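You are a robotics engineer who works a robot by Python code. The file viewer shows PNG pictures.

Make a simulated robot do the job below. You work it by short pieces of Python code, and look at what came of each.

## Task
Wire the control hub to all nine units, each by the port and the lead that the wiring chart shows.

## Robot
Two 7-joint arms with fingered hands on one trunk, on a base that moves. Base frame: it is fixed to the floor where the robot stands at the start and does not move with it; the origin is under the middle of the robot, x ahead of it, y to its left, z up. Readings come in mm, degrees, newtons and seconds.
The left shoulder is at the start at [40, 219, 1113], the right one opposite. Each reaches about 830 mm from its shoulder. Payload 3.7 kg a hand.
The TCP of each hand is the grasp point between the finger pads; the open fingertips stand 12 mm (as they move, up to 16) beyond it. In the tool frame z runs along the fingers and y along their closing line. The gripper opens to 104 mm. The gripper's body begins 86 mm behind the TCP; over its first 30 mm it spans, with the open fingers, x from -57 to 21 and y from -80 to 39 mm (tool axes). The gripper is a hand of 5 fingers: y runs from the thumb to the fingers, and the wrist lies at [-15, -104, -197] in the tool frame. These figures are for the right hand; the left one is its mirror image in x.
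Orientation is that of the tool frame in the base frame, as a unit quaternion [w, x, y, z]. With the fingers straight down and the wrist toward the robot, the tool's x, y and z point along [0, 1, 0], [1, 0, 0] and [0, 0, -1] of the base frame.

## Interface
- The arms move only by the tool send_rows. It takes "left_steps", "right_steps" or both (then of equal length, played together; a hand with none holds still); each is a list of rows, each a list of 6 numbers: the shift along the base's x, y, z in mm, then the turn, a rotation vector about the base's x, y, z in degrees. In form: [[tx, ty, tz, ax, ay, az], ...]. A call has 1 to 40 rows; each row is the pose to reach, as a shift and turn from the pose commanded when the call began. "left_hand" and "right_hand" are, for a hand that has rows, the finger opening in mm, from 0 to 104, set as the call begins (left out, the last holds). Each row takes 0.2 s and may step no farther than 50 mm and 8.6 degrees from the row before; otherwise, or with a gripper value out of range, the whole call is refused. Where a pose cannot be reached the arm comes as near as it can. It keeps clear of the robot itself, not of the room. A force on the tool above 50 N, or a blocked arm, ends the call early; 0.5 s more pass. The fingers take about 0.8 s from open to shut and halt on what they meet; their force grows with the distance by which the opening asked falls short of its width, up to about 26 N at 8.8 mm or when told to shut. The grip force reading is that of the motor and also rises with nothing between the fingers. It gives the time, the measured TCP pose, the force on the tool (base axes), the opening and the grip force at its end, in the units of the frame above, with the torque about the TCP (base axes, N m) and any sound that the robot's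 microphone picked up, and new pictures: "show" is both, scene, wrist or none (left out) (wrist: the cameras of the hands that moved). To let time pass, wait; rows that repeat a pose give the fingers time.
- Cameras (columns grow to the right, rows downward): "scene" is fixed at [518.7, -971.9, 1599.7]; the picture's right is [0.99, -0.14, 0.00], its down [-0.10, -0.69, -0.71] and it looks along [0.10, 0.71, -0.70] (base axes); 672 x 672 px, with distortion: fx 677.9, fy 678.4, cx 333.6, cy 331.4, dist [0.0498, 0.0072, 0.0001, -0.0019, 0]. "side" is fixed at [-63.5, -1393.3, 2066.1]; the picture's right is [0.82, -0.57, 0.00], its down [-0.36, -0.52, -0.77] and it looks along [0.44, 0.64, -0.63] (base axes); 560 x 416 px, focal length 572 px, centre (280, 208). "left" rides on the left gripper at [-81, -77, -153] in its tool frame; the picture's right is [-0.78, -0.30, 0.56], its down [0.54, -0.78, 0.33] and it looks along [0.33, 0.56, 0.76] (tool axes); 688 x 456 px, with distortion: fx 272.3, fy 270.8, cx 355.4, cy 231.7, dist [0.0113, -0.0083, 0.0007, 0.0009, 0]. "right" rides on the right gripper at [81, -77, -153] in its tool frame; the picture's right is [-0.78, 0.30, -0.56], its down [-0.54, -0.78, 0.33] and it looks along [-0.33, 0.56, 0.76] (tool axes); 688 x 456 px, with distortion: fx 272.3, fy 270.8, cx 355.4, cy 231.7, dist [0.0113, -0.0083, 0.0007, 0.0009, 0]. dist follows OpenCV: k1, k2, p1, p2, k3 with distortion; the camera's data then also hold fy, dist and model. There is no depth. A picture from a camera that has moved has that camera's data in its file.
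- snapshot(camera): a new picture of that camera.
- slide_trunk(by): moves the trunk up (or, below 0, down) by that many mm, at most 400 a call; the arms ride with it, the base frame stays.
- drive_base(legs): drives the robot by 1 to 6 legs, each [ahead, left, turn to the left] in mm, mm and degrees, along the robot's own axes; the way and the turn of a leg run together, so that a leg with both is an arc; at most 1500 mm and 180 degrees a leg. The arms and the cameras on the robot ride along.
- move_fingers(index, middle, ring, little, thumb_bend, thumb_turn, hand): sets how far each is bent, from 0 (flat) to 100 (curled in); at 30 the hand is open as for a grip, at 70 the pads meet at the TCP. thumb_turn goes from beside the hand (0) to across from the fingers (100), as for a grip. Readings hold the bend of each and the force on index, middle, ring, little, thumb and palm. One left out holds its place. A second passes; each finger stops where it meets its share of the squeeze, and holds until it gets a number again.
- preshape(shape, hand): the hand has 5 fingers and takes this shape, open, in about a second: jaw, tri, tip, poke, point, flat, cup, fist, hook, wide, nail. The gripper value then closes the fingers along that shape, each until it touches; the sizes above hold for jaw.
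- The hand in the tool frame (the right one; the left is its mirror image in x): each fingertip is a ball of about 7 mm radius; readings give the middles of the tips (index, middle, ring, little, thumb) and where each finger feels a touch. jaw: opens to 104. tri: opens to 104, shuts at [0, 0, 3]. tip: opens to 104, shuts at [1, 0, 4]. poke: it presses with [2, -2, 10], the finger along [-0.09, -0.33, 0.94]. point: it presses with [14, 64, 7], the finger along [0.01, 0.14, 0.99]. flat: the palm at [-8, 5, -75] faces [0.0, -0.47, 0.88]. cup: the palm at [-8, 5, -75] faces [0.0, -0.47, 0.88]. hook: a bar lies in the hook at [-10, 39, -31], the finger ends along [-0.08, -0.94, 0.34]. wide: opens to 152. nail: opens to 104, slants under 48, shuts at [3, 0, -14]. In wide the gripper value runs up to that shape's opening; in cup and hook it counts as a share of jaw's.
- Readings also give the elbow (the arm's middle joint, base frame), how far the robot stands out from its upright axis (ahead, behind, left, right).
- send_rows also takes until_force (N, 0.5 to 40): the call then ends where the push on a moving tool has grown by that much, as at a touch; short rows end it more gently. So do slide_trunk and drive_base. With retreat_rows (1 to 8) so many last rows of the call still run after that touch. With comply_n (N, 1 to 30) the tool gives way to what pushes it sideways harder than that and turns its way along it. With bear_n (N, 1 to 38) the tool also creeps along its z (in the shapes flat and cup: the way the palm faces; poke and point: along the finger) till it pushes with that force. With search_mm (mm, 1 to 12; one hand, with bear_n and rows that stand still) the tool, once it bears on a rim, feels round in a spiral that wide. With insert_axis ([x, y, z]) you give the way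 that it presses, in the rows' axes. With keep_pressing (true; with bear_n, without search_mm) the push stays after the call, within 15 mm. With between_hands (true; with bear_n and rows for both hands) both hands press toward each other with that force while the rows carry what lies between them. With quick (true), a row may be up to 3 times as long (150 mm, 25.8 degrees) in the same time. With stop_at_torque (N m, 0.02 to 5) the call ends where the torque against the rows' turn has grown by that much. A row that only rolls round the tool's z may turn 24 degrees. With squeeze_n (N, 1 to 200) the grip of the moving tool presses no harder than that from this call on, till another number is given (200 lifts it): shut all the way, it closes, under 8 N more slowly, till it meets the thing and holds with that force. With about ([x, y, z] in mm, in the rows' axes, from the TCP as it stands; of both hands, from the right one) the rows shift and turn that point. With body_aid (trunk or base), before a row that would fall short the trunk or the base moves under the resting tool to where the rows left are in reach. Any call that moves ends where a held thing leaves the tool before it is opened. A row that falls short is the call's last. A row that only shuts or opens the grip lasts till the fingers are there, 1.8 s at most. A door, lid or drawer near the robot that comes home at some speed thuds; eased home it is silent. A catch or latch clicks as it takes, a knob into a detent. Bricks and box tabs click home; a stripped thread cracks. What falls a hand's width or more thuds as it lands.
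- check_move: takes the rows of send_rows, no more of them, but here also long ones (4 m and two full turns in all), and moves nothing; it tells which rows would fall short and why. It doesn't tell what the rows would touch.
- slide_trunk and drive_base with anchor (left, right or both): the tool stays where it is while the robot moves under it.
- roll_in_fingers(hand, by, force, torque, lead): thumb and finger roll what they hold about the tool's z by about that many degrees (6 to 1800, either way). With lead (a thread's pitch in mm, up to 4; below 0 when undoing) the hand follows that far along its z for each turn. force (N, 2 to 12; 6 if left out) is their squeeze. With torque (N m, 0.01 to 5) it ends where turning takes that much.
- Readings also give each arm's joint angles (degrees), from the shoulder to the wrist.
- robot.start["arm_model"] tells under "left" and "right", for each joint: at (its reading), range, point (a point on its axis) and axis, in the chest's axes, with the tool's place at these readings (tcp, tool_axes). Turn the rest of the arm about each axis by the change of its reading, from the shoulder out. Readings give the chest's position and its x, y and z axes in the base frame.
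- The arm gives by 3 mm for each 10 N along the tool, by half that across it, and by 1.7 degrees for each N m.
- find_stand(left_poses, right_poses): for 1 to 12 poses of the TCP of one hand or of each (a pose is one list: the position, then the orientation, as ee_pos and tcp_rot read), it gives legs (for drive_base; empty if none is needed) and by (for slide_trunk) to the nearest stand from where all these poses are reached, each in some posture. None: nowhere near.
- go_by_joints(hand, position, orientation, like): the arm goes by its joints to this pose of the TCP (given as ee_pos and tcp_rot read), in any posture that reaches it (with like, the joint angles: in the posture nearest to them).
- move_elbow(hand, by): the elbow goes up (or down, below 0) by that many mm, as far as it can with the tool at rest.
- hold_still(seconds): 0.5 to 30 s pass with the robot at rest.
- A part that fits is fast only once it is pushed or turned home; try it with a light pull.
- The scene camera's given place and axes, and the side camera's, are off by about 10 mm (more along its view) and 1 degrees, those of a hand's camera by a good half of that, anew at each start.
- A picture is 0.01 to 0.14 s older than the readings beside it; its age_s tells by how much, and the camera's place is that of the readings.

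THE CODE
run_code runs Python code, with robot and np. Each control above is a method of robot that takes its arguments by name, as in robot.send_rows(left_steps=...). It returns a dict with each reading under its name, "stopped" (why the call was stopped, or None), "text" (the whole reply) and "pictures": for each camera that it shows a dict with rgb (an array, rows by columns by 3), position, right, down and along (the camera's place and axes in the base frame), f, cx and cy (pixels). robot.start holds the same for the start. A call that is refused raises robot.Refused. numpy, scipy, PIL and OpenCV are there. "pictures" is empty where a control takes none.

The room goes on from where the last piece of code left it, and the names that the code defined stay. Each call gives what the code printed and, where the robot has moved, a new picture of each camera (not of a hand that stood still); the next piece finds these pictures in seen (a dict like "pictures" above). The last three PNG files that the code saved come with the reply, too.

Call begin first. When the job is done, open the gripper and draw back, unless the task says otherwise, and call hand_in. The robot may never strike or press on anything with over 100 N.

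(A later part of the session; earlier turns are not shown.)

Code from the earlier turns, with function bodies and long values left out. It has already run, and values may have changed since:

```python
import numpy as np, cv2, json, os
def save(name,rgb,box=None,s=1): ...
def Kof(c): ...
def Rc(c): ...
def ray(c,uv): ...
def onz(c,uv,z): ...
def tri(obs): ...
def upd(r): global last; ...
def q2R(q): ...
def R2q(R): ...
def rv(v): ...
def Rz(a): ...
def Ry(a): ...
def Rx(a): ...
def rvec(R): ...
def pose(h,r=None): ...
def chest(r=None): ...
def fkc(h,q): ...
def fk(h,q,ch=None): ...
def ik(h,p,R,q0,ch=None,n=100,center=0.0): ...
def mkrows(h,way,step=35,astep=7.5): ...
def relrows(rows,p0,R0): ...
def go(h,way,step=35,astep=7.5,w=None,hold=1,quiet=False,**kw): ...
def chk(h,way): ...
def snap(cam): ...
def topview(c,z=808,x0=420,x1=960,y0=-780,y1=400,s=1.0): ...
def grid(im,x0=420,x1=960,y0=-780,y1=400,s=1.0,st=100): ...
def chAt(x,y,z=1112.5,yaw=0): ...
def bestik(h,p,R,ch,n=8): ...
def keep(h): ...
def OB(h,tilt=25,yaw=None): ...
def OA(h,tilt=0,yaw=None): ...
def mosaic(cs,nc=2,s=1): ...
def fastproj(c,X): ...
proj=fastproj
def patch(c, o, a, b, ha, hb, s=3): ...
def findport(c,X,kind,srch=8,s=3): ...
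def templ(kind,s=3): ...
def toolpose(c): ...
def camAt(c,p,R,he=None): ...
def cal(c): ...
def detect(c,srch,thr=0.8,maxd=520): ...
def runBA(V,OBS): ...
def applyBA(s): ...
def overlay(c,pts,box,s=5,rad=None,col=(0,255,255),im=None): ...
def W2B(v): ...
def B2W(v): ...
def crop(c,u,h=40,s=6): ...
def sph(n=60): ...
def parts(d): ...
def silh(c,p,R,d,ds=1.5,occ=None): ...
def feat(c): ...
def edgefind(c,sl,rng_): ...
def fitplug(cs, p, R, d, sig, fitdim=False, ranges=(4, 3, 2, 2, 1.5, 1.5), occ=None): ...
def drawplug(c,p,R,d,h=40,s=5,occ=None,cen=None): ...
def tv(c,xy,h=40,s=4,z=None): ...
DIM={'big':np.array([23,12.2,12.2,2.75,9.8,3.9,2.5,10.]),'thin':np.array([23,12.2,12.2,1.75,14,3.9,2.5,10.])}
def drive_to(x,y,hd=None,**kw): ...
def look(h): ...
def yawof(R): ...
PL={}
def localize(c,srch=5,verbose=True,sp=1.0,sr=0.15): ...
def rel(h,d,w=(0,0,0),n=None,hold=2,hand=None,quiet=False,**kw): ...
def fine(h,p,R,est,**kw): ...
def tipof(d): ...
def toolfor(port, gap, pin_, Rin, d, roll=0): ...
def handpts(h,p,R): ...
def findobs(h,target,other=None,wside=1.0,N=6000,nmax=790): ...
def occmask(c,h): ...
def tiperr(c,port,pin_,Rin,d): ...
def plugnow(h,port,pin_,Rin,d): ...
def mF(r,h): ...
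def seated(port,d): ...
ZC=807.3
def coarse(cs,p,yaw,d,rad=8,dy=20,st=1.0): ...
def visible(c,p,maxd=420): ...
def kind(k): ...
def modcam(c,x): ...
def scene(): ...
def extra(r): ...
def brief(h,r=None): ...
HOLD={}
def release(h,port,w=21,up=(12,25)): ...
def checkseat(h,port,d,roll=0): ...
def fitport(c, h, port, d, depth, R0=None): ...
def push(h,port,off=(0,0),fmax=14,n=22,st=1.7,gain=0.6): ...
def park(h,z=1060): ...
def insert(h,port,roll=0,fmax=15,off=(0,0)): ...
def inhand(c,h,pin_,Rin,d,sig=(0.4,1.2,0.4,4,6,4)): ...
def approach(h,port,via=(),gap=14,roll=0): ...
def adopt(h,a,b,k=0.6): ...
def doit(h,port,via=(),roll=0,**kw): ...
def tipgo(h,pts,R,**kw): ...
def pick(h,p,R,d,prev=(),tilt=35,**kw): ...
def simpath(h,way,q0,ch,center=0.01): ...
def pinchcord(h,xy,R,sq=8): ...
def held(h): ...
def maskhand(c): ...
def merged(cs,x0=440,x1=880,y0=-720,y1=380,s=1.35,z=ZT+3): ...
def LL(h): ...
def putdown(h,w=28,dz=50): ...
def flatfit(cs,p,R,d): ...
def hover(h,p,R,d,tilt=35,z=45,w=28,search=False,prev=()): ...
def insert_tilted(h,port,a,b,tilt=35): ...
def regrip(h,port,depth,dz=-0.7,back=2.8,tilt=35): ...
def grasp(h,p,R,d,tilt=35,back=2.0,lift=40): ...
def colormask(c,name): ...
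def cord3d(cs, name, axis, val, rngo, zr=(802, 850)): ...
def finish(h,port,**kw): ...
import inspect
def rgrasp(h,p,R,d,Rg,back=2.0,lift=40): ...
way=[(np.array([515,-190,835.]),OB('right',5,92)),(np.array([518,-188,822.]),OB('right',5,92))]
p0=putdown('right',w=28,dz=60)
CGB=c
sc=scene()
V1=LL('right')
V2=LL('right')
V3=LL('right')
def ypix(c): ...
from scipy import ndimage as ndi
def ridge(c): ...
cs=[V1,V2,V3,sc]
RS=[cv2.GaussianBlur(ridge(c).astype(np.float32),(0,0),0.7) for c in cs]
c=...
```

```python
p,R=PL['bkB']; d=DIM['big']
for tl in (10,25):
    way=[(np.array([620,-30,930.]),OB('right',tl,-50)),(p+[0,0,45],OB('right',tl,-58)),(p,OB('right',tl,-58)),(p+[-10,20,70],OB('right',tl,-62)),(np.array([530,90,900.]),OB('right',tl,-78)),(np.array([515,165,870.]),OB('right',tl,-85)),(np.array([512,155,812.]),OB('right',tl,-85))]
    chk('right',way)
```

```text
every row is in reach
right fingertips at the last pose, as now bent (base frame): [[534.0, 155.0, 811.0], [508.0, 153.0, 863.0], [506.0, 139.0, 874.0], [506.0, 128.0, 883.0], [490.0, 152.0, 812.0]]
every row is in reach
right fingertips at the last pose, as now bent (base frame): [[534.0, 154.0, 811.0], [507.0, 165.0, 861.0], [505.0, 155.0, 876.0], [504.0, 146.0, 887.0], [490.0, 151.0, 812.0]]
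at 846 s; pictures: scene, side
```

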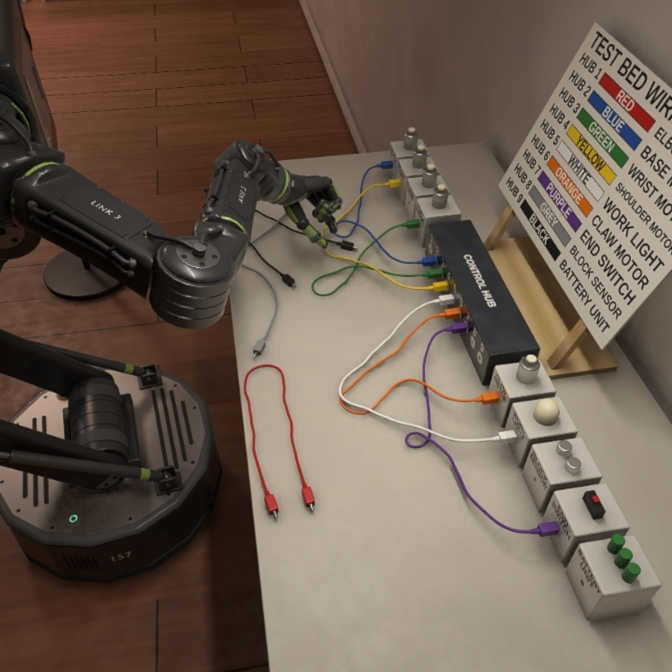

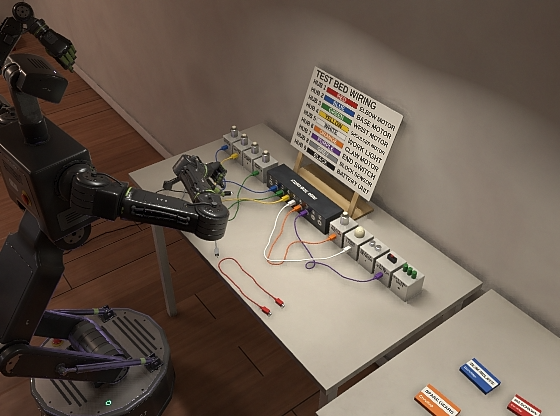

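```python
tl=12
go('right',[(np.array([620,-30,930.]),OB('right',tl,-50))],hold=0)
p2,R2,im,fr=hover('right',p,R,d,tilt=tl,prev=[V2],w=26)
ims=[im]
if fr>0.6:
    ims+=rgrasp('right',p2,R2,d,OB('right',tl,yawof(R2)),back=2,lift=40); print(held('right'))
    if held('right'):
        go('right',[(np.array([545,40,900.]),OB('right',tl,-75)),(np.array([525,100,910.]),OB('right',tl,-88))],step=18,astep=5,hold=3)
save('a.png',mosaic(ims)); cl=look('left'); save('b.png',cl['rgb'],(300,0,520,220),4)
```

```text
right t=848 pos [618.5, -32.7, 933.0] F [1.3, 0.5, 0.3] w 29.9 gf 0.1 q [75, 57, -75, 124, 54, -73, 35] elbz 1098 
right t=849 pos [578.5, -32.2, 853.1] F [0.3, -0.4, 0.9] w 23.6 gf 0.1 q [63, 56, -80, 130, 35, -75, 51] elbz 1057 
hover fit [582.6  -37.95 807.3 ] -59.1 0.33 0.74
   >> stopped in row 7 (right hand): the force on the tool changed by as much as was asked; the commanded pose now lies on the row's line, as far along as the tool got
at grasp, off by [ 0.59 -1.26  0.14]
prior in hand [-1.05 -0.7   5.9 ] w 6.8 [19.5, 0.0, 0.0, 0.0, 19.1, 0.0]
right t=856 pos [580.2, -37.9, 853.2] F [-0.2, 0.4, 0.3] w 6.8 gf 20.3 q [63, 57, -80, 130, 34, -75, 52] elbz 1060 
True
right t=859 pos [524.7, 101.5, 908.2] F [0.5, 0.6, -1.2] w 6.4 gf 19.7 q [80, 17, -88, 121, 48, -115, 98] elbz 1088
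at 859 s; pictures: scene, right, side, a.png, b.png
```

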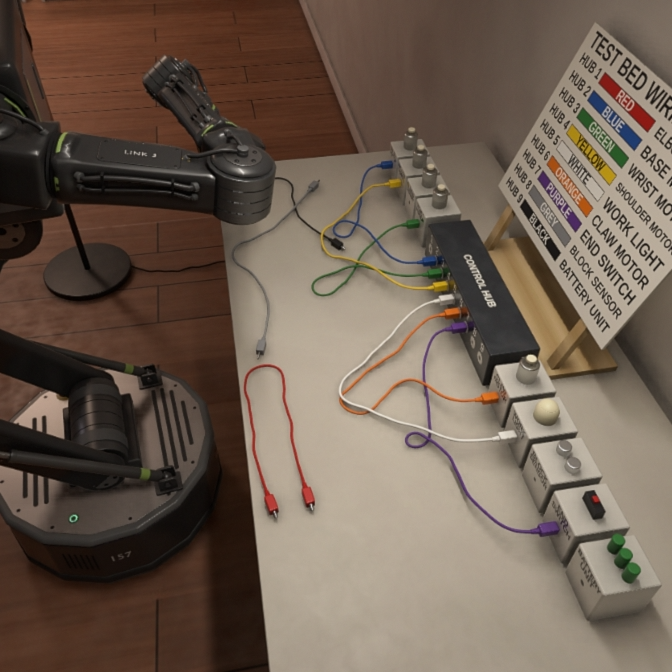

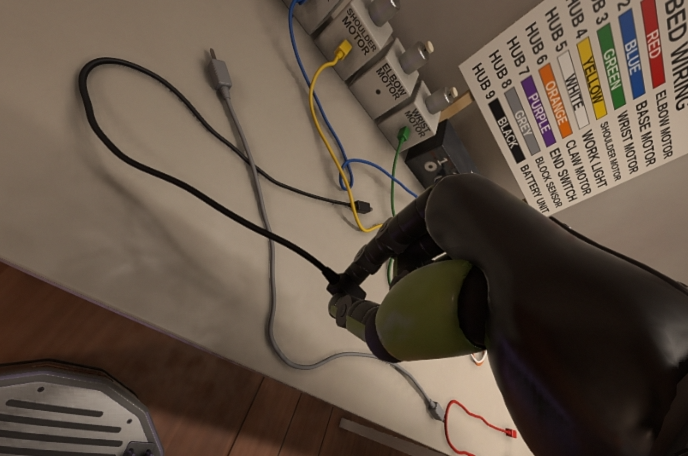

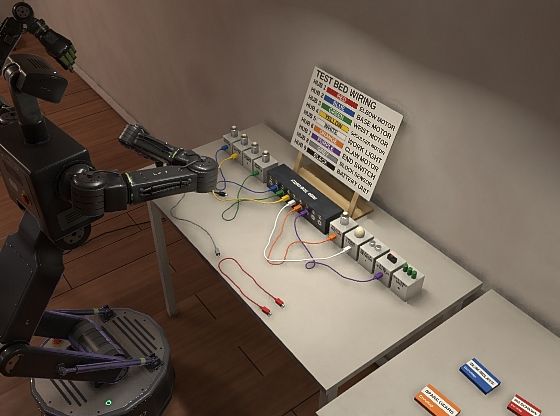

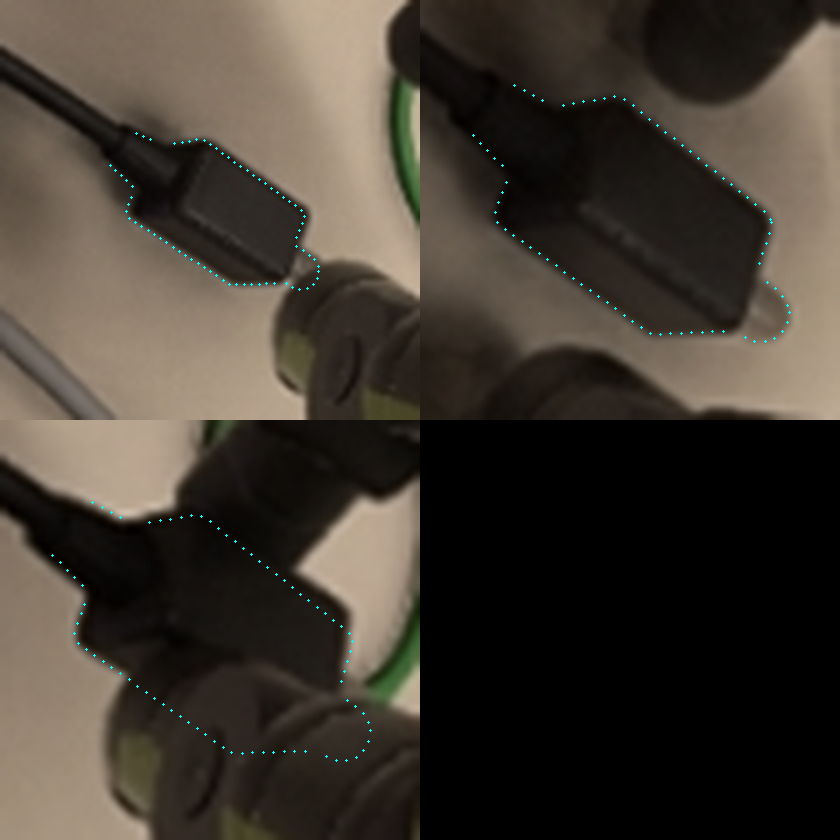

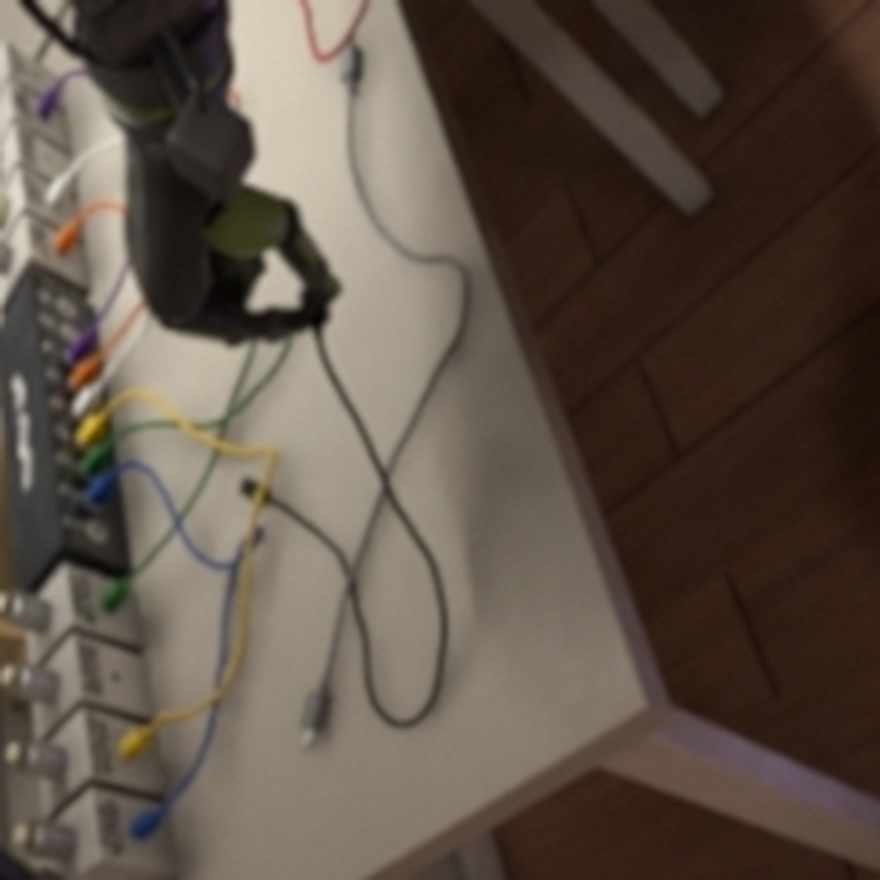

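```python
go('right',[(np.array([508,135,880.]),OB('right',tl,-76)),(np.array([503,145,835.]),OB('right',tl,-80))],step=10,astep=3,hold=3); print(held('right'))
c=LL('right')
cl=look('left'); save('b.png',cl['rgb'],(300,0,520,220),4)
save('a.png',merged([c],440,860,-100,380,1.8))
```

```text
right t=862 pos [502.4, 143.6, 837.6] F [-0.1, 0.4, 0.3] w 6.5 gf 19.9 q [80, 10, -102, 116, 42, -104, 102] elbz 1080 
True
at 862 s; pictures: scene, right, side, b.png, a.png
```

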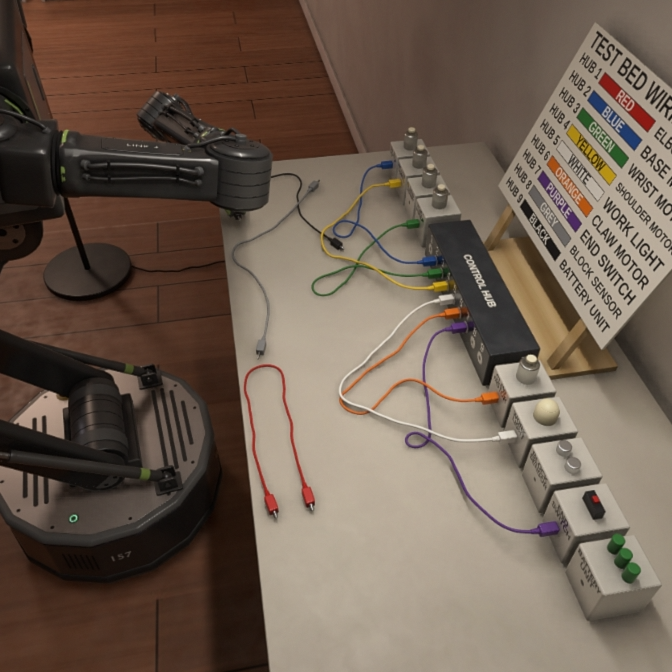

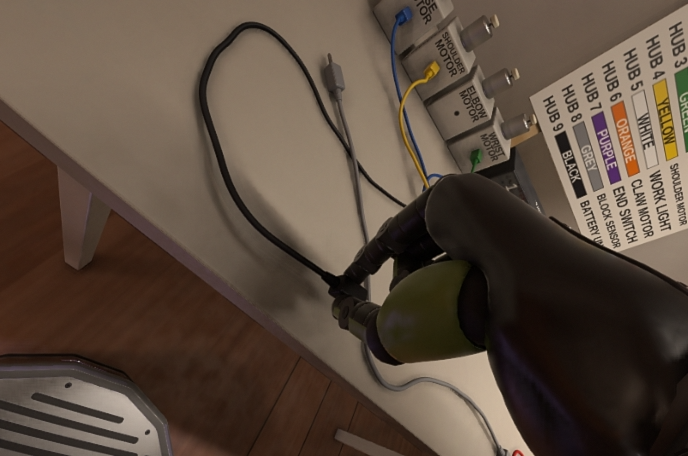

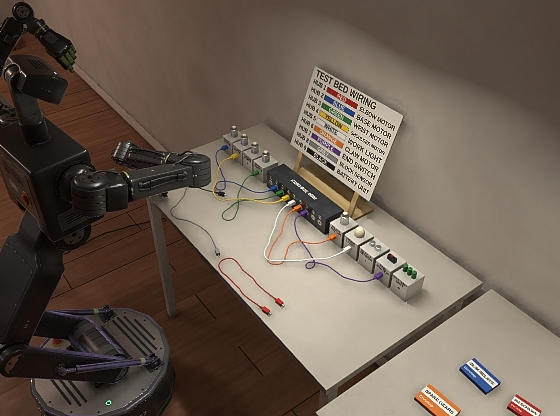

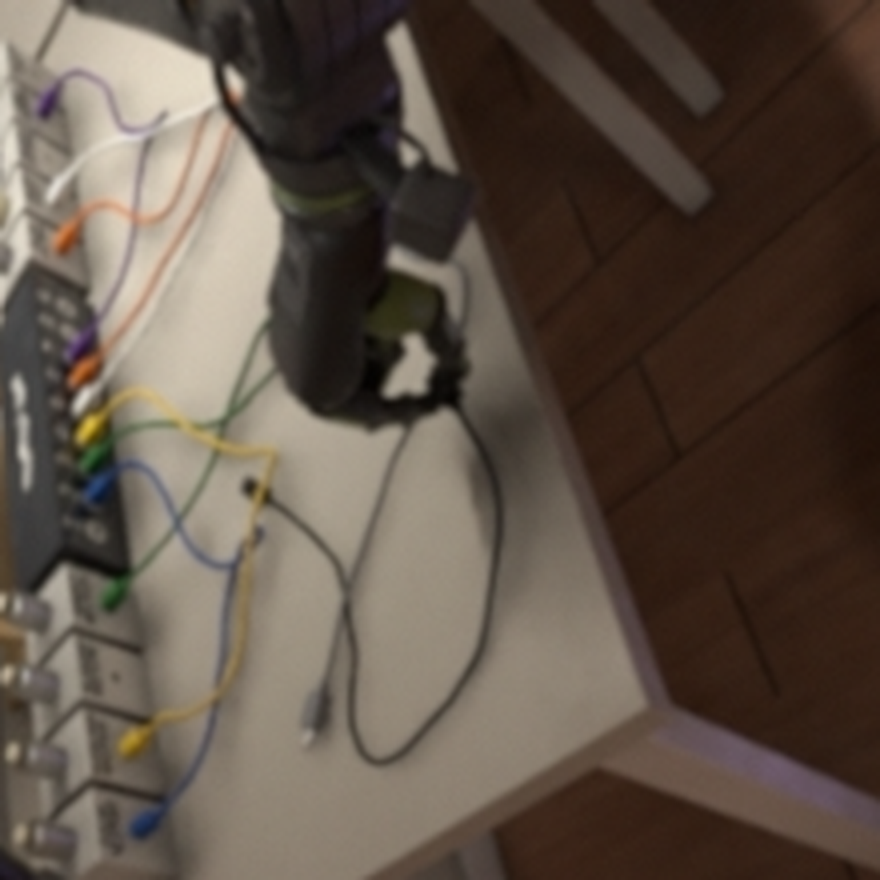

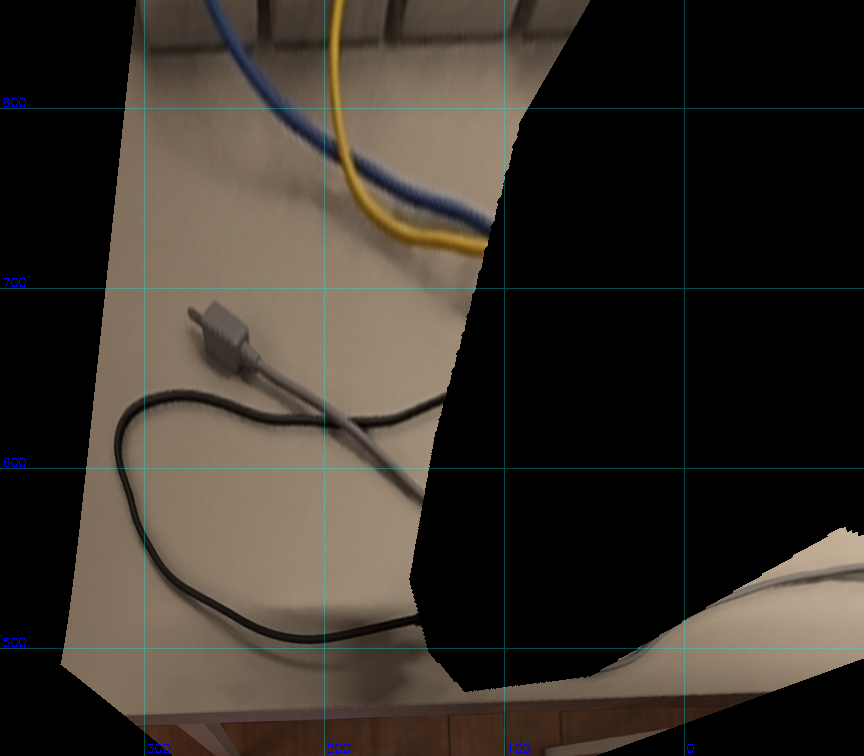

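```python
go('right',[(np.array([508,144,822.]),OB('right',tl,-80))],step=8,hold=2)
p0=putdown('right',w=26,dz=60); print(p0)
CKB=LL('right')
p,R=PL['gyA']
way=[(np.array([600,150,960.]),OB('right',20,-20)),(p+[0,0,110],OB('right',35,51)),(p,OB('right',35,51))]
chk('right',way)
way=[(np.array([560,400,1050.]),OB('left',20,30)),(p+[0,0,110],OB('left',35,51)),(p,OB('left',35,51))]
chk('left',way)
```

```text
right t=863 pos [508.7, 144.8, 820.9] F [-0.4, 0.3, -0.3] w 6.5 gf 19.4 q [78, 9, -104, 114, 40, -101, 103] elbz 1072 
   >> stopped in row 8 (right hand): the force on the tool changed by as much as was asked; the commanded pose now lies on the row's line, as far along as the tool got
right t=868 pos [510.4, 143.5, 874.2] F [-0.4, 0.4, 0.0] w 25.9 gf 0.2 q [82, 10, -98, 117, 46, -106, 100] elbz 1095 
[508.1 144.2 814.2]
every row is in reach
right fingertips at the last pose, as now bent (base frame): [[648.0, 269.0, 803.0], [653.0, 237.0, 850.0], [661.0, 242.0, 865.0], [665.0, 245.0, 877.0], [680.0, 243.0, 803.0]]
every row is in reach
left fingertips at the last pose, as now bent (base frame): [[676.0, 246.0, 805.0], [647.0, 241.0, 851.0], [650.0, 249.0, 868.0], [653.0, 254.0, 879.0], [652.0, 265.0, 805.0]]
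at 868 s; pictures: scene, right, side
```

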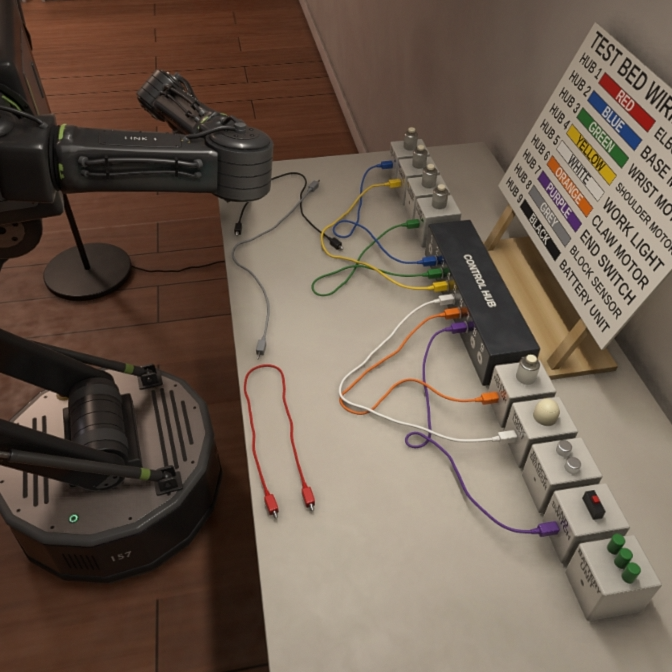

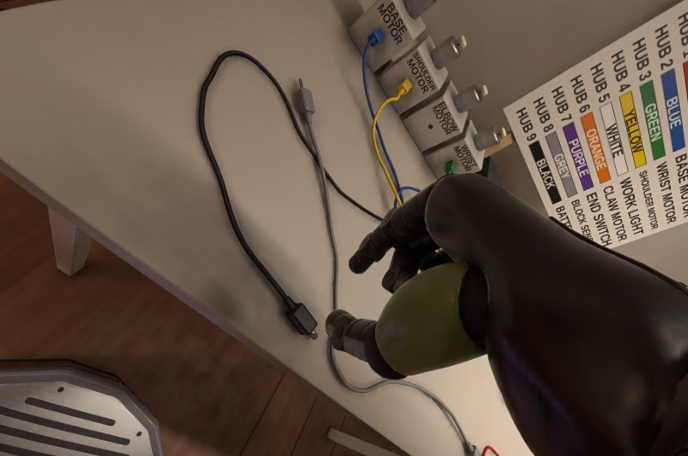

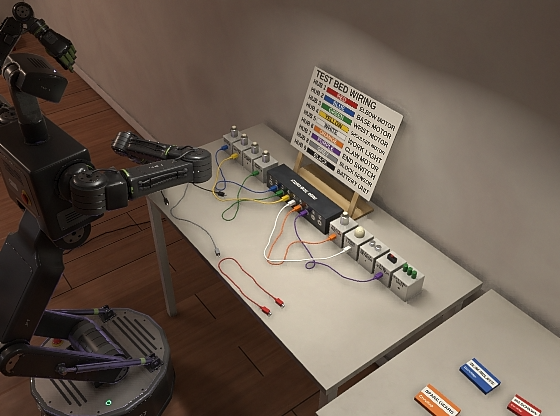

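```python
d=DIM['thin']; p,R=PL['gyA']
go('right',[(np.array([600,150,960.]),OB('right',20,-20))],hold=3); c1=LL('right')
go('right',[(p+[0,0,110],OB('right',35,51))],hold=3); c2=LL('right')
p,R,m,fr=flatfit([CKB,c1,c2],p,R,d); print(p,yawof(R),m,fr)
ims=pick('right',p,R,d,[CKB,c1,c2],w=21); print(held('right'))
save('a.png',mosaic(ims))
```

```text
right t=871 pos [599.1, 153.0, 958.5] F [-0.5, -0.4, 0.1] w 25.9 gf 0.0 q [97, 29, -97, 113, 59, -59, 28] elbz 1173 
right t=874 pos [664.1, 250.6, 917.9] F [0.4, -0.3, 0.4] w 25.9 gf 0.2 q [79, 14, -81, 65, 117, -58, -105] elbz 1087 
[665.96 253.43 807.32] 53.815350631766975 0.4971691322660047 0.6101694915254238
right t=875 pos [661.5, 249.6, 851.4] F [-0.7, 0.5, -0.4] w 18.3 gf 0.0 q [73, 12, -82, 59, 117, -57, -114] elbz 1053 
hover fit [665.55 253.37 807.34] 53.3 0.43 0.63
   >> stopped in row 6 (right hand): the force on the tool changed by as much as was asked; the commanded pose now lies on the row's line, as far along as the tool got
at grasp, off by [-0.88 -1.54  0.49]
prior in hand [-1.2  -0.7   7.26] w 3.8 [20.7, 0.0, 0.0, 0.0, 20.6, 0.1]
right t=883 pos [663.6, 249.1, 854.6] F [0.3, 0.0, -0.4] w 3.8 gf 20.5 q [73, 12, -82, 59, 116, -57, -113] elbz 1054 
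inhand shift [0.06 1.49 0.44] turn [-10.45  -4.36   3.06] fit 0.13 0.85
True
at 883 s; pictures: scene, right, side, a.png
```

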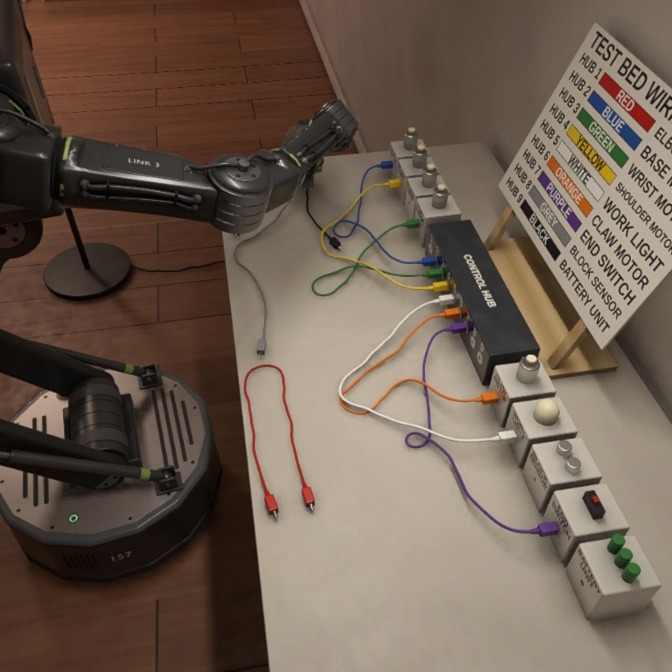

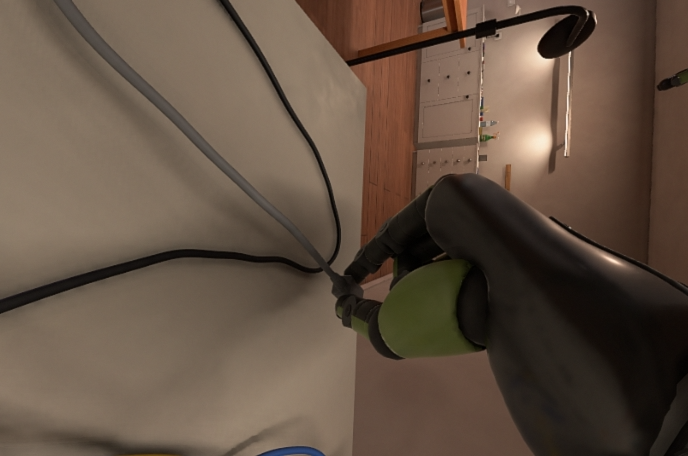

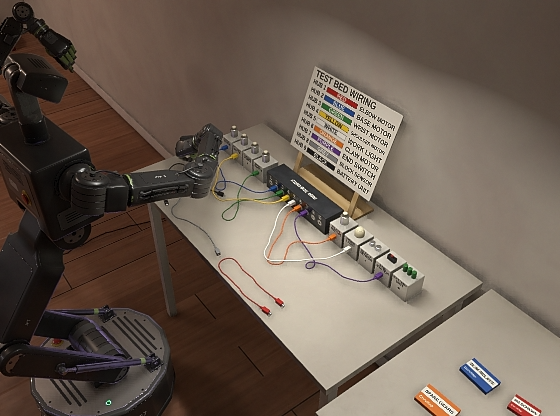

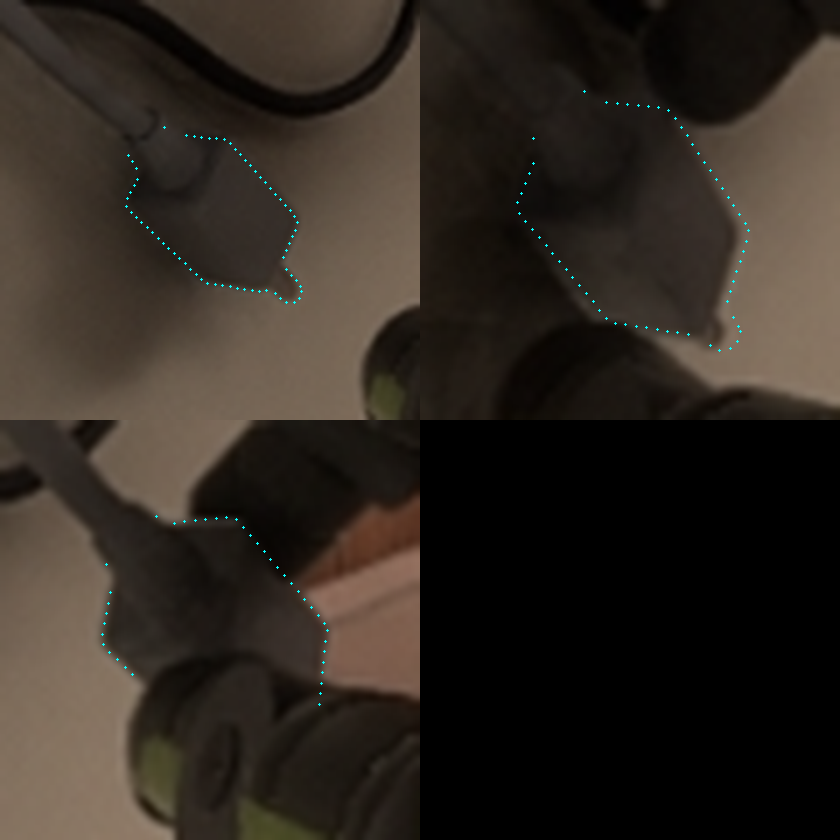

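```python
go('right',[(np.array([635,200,920.]),OB('right',35,48)),(np.array([620,100,970.]),OB('right',35,35)),(np.array([630,20,980.]),OB('right',35,25))],step=20,astep=5,hold=2); print(held('right'))
cl=look('left'); save('b.png',cl['rgb'],(300,0,520,220),4)
drive_to(200,-60,None); brief('right'); print(held('right'))
c=LL('right'); a,b,im=inhand(c,'right',*HOLD['right']); save('a.png',im)
```

```text
right t=886 pos [631.2, 19.7, 978.1] F [-0.3, -0.1, -1.1] w 3.8 gf 19.9 q [85, 59, -82, 111, 107, -47, -73] elbz 1128 
True
base [188.9, -62.2, 1.8] None chest [190.6, -61.6, 1142.2]
right t=888 pos [681.7, -183.2, 978.9] F [-0.8, 0.4, 0.5] w 3.8 gf 20.1 q [85, 59, -82, 111, 107, -47, -73] elbz 1131 
True
inhand shift [0.05 1.58 0.31] turn [-6.26 -5.76  3.97] fit 0.35 0.73
at 888 s; pictures: scene, right, left, side, b.png, a.png
```

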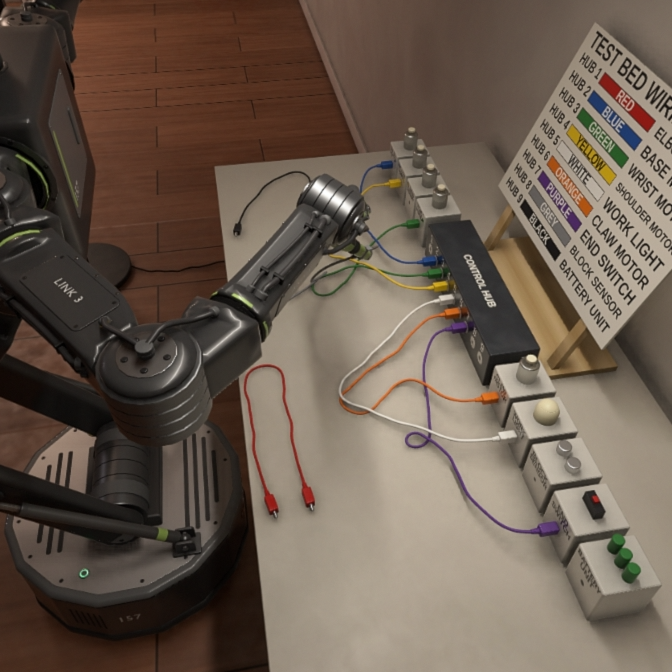

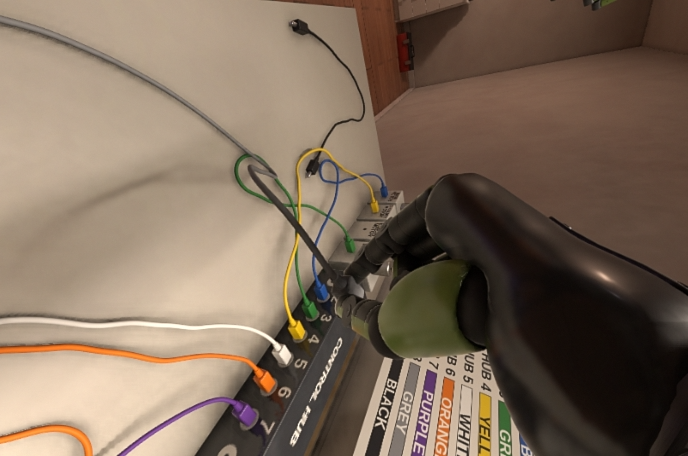

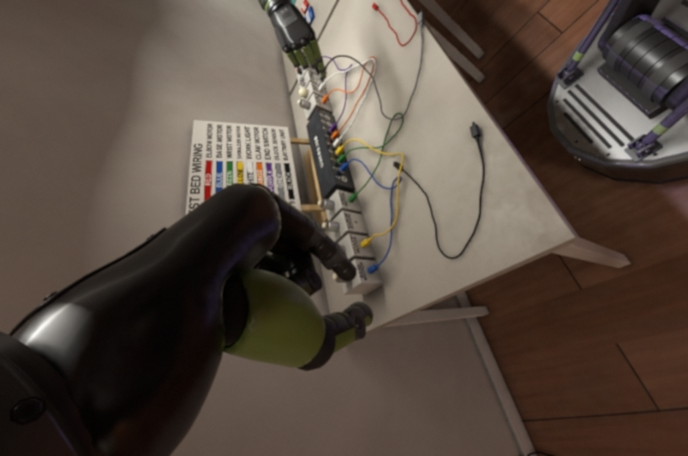

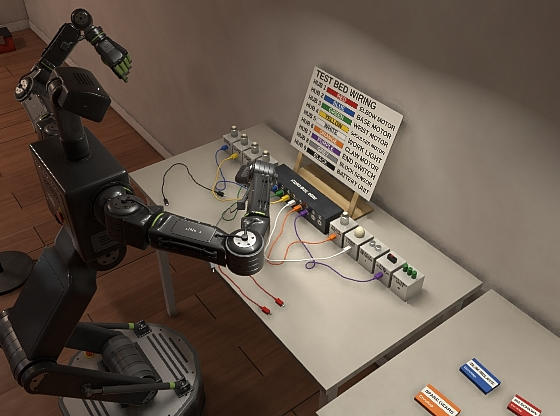

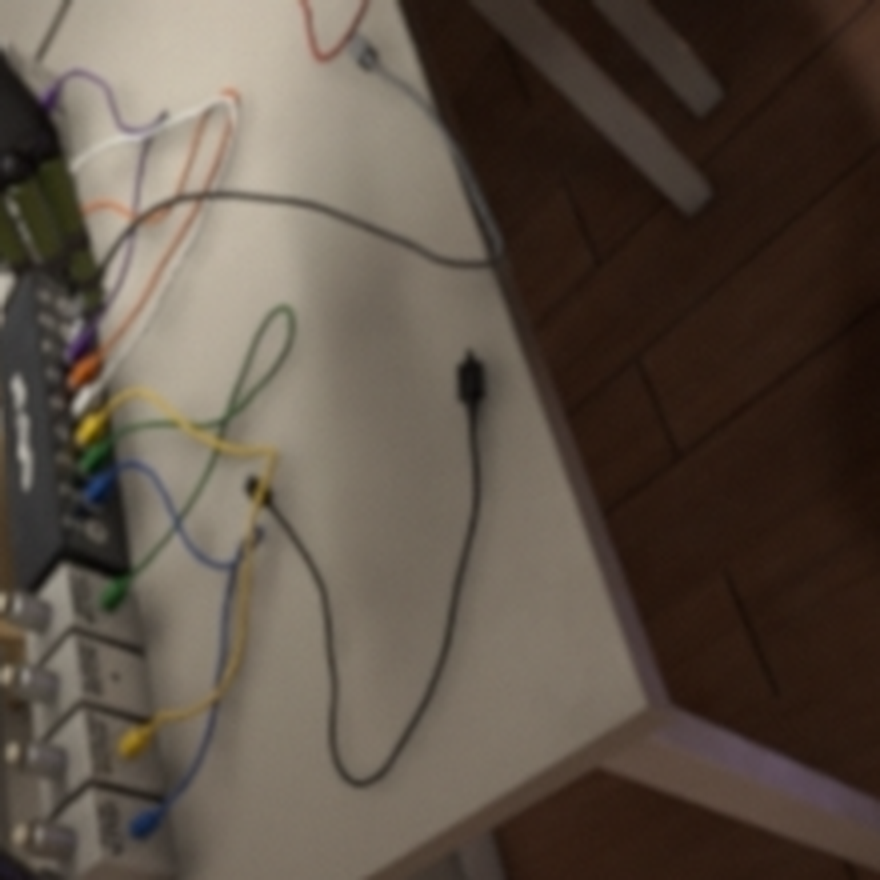

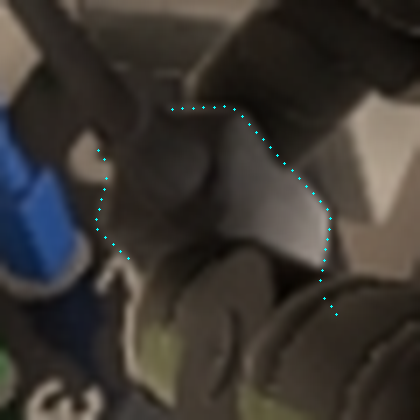

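```python
go('right',[(np.array([660,-225,940.]),OB('right',25,5))],step=20,astep=5,hold=2)
drive_to(270,-85,None); brief('right')
go('right',[(np.array([760,-258,890.]),OB('right',22,2))],step=20,astep=5,hold=3)
c=LL('right'); a,b,im=inhand(c,'right',*HOLD['right'],sig=(0.4,0.7,0.4,4,6,4)); ims=[im]
print(held('right'))
save('a.png',mosaic(ims))
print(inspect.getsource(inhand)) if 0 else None
sc=scene(); save('b.png',sc['rgb'],(330,230,530,430),4)
```

```text
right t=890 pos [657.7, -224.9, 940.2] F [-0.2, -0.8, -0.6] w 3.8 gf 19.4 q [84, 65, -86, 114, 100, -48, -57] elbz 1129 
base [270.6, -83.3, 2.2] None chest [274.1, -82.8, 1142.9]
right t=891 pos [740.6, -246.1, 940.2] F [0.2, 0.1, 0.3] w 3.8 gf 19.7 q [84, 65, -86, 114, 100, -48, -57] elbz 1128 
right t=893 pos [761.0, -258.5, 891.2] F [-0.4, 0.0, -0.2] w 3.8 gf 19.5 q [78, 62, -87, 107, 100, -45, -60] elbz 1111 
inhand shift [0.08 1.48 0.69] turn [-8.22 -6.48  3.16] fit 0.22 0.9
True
at 893 s; pictures: scene, right, left, side, a.png, b.png
```

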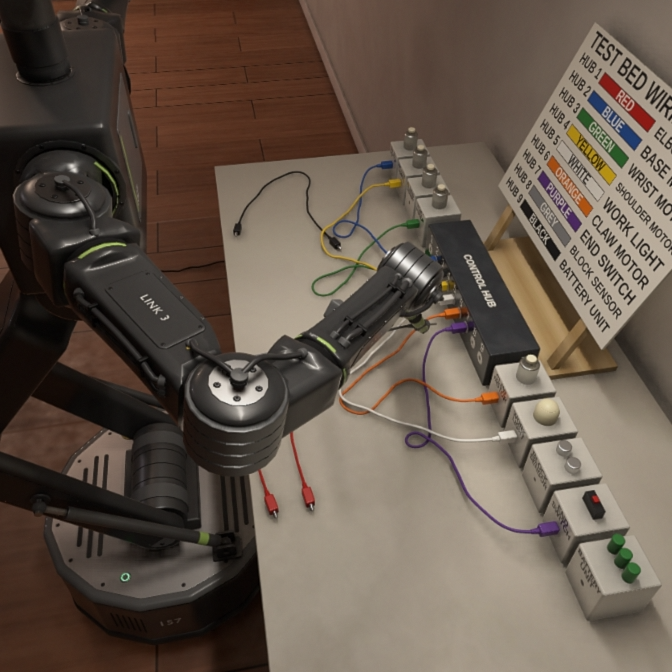

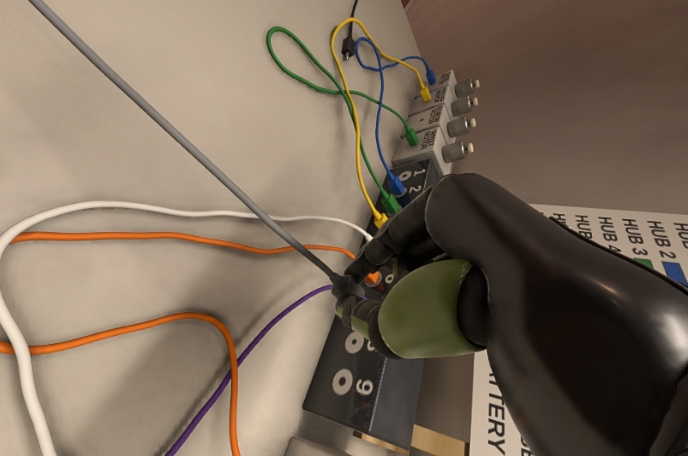

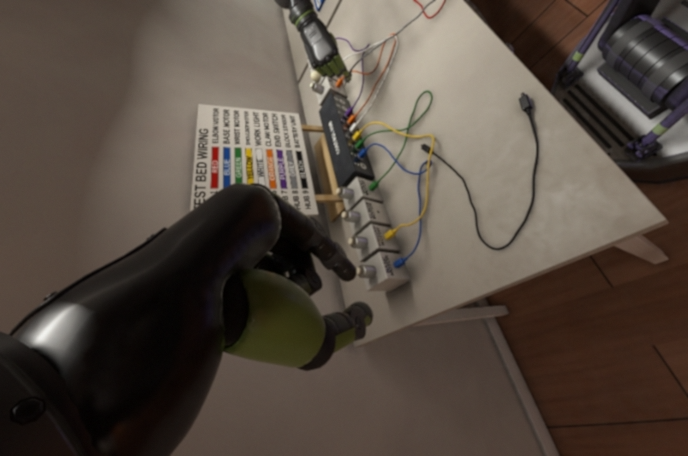

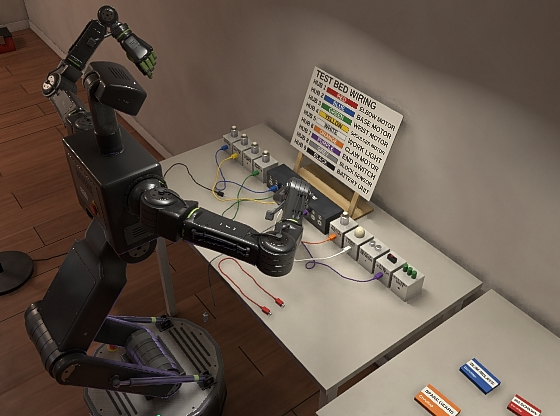

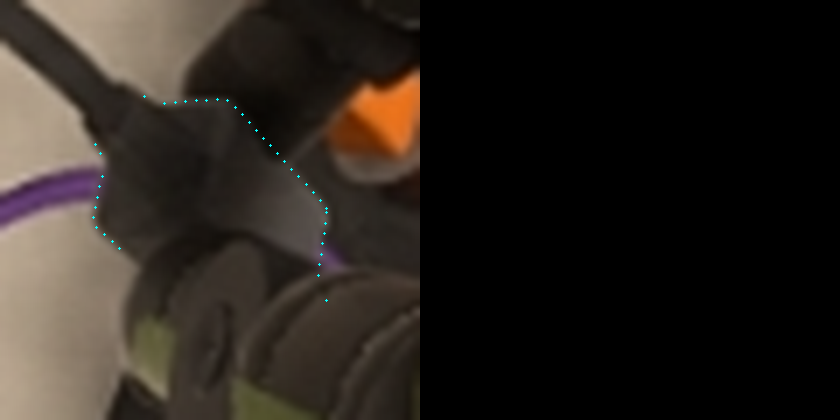

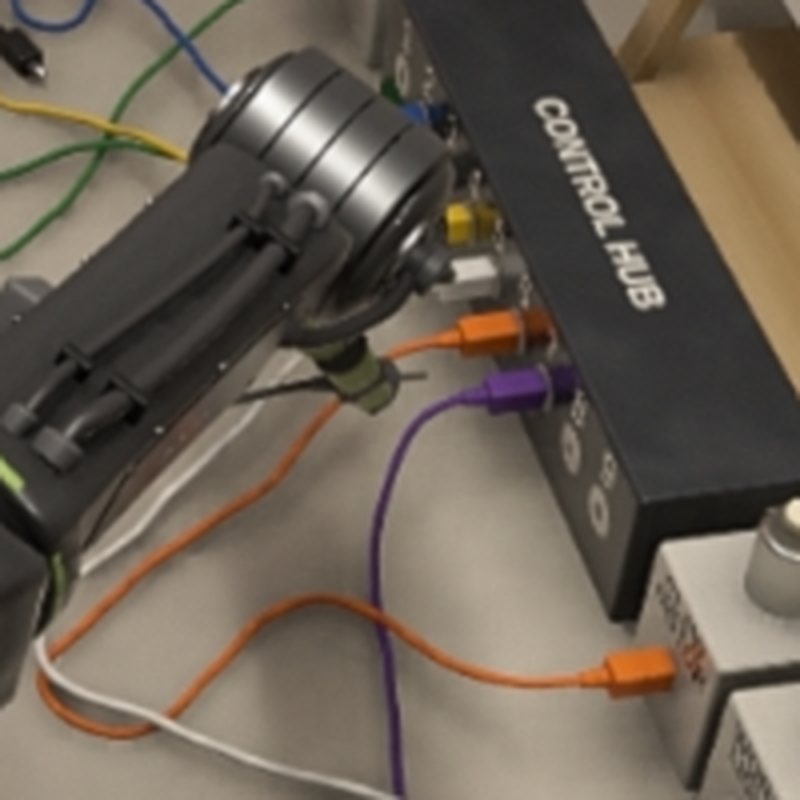

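```python
s=snap('side'); save('a.png',s['rgb'],(170,200,310,320),7)
cl=look('left'); save('b.png',cl['rgb'],(280,0,520,160),4)
```

```text
at 896 s; pictures: a.png, b.png
```

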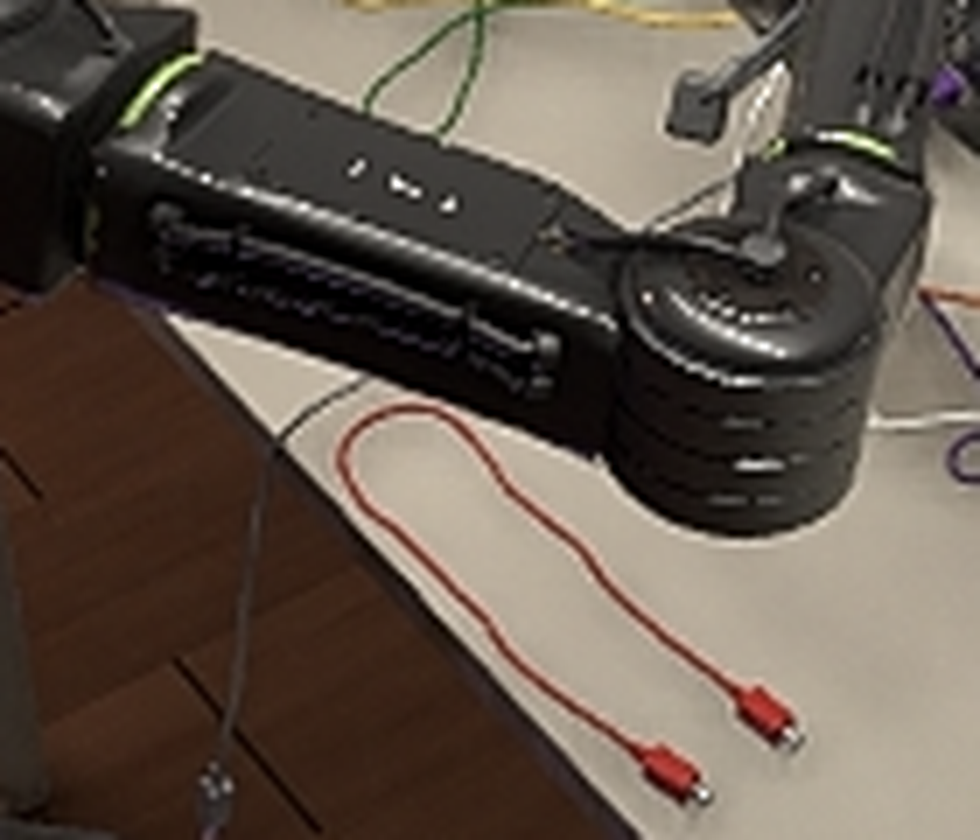

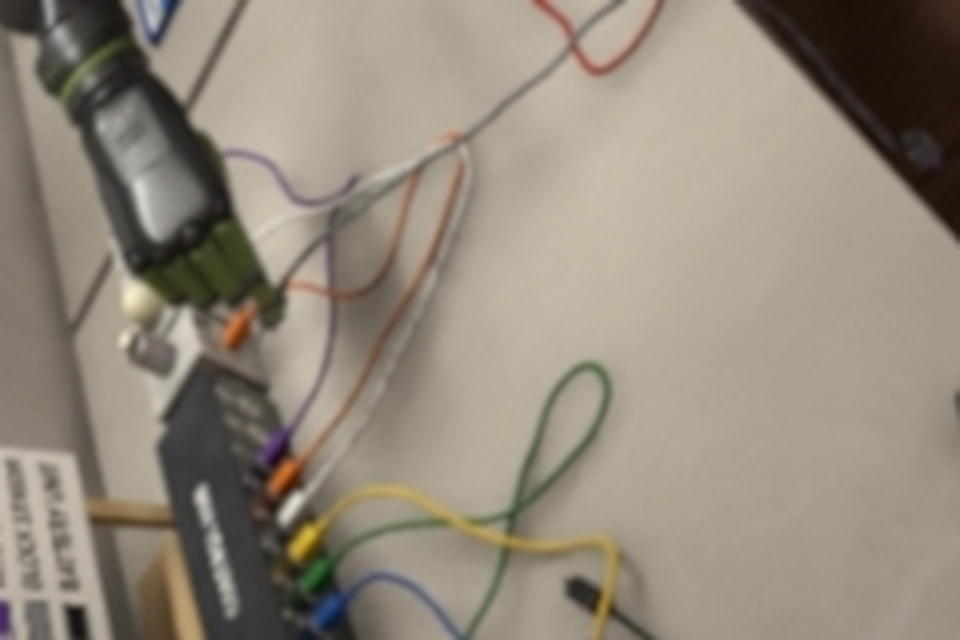

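```python
go('right',[(np.array([755,-240,960.]),OB('right',35,0)),(np.array([740,-220,1060.]),OB('right',50,0))],step=15,astep=4,hold=2); print(held('right'))
drive_to(140,-60,None); brief('right'); print(held('right'))
way=[(np.array([590,-205,1200.]),OB('right',65,0)),(np.array([570,-205,1400.]),OB('right',80,0))]
chk('right',way)
s=snap('side'); save('a.png',s['rgb'],(120,120,340,360),4)
```

```text
right t=901 pos [740.1, -216.9, 1057.4] F [-0.1, 0.0, 0.2] w 3.7 gf 19.7 q [89, 68, -77, 133, 70, -46, -30] elbz 1146 
True
base [145.4, -59.7, 2.1] None chest [142.7, -58.9, 1142.9]
right t=903 pos [608.3, -193.5, 1058.0] F [-1.3, 0.4, -0.4] w 3.7 gf 19.6 q [89, 68, -77, 133, 70, -46, -30] elbz 1146 
True
every row is in reach
right fingertips at the last pose, as now bent (base frame): [[576.0, -193.0, 1397.0], [515.0, -209.0, 1417.0], [511.0, -210.0, 1435.0], [507.0, -212.0, 1447.0], [574.0, -215.0, 1400.0]]
at 903 s; pictures: scene, right, left, side, a.png
```

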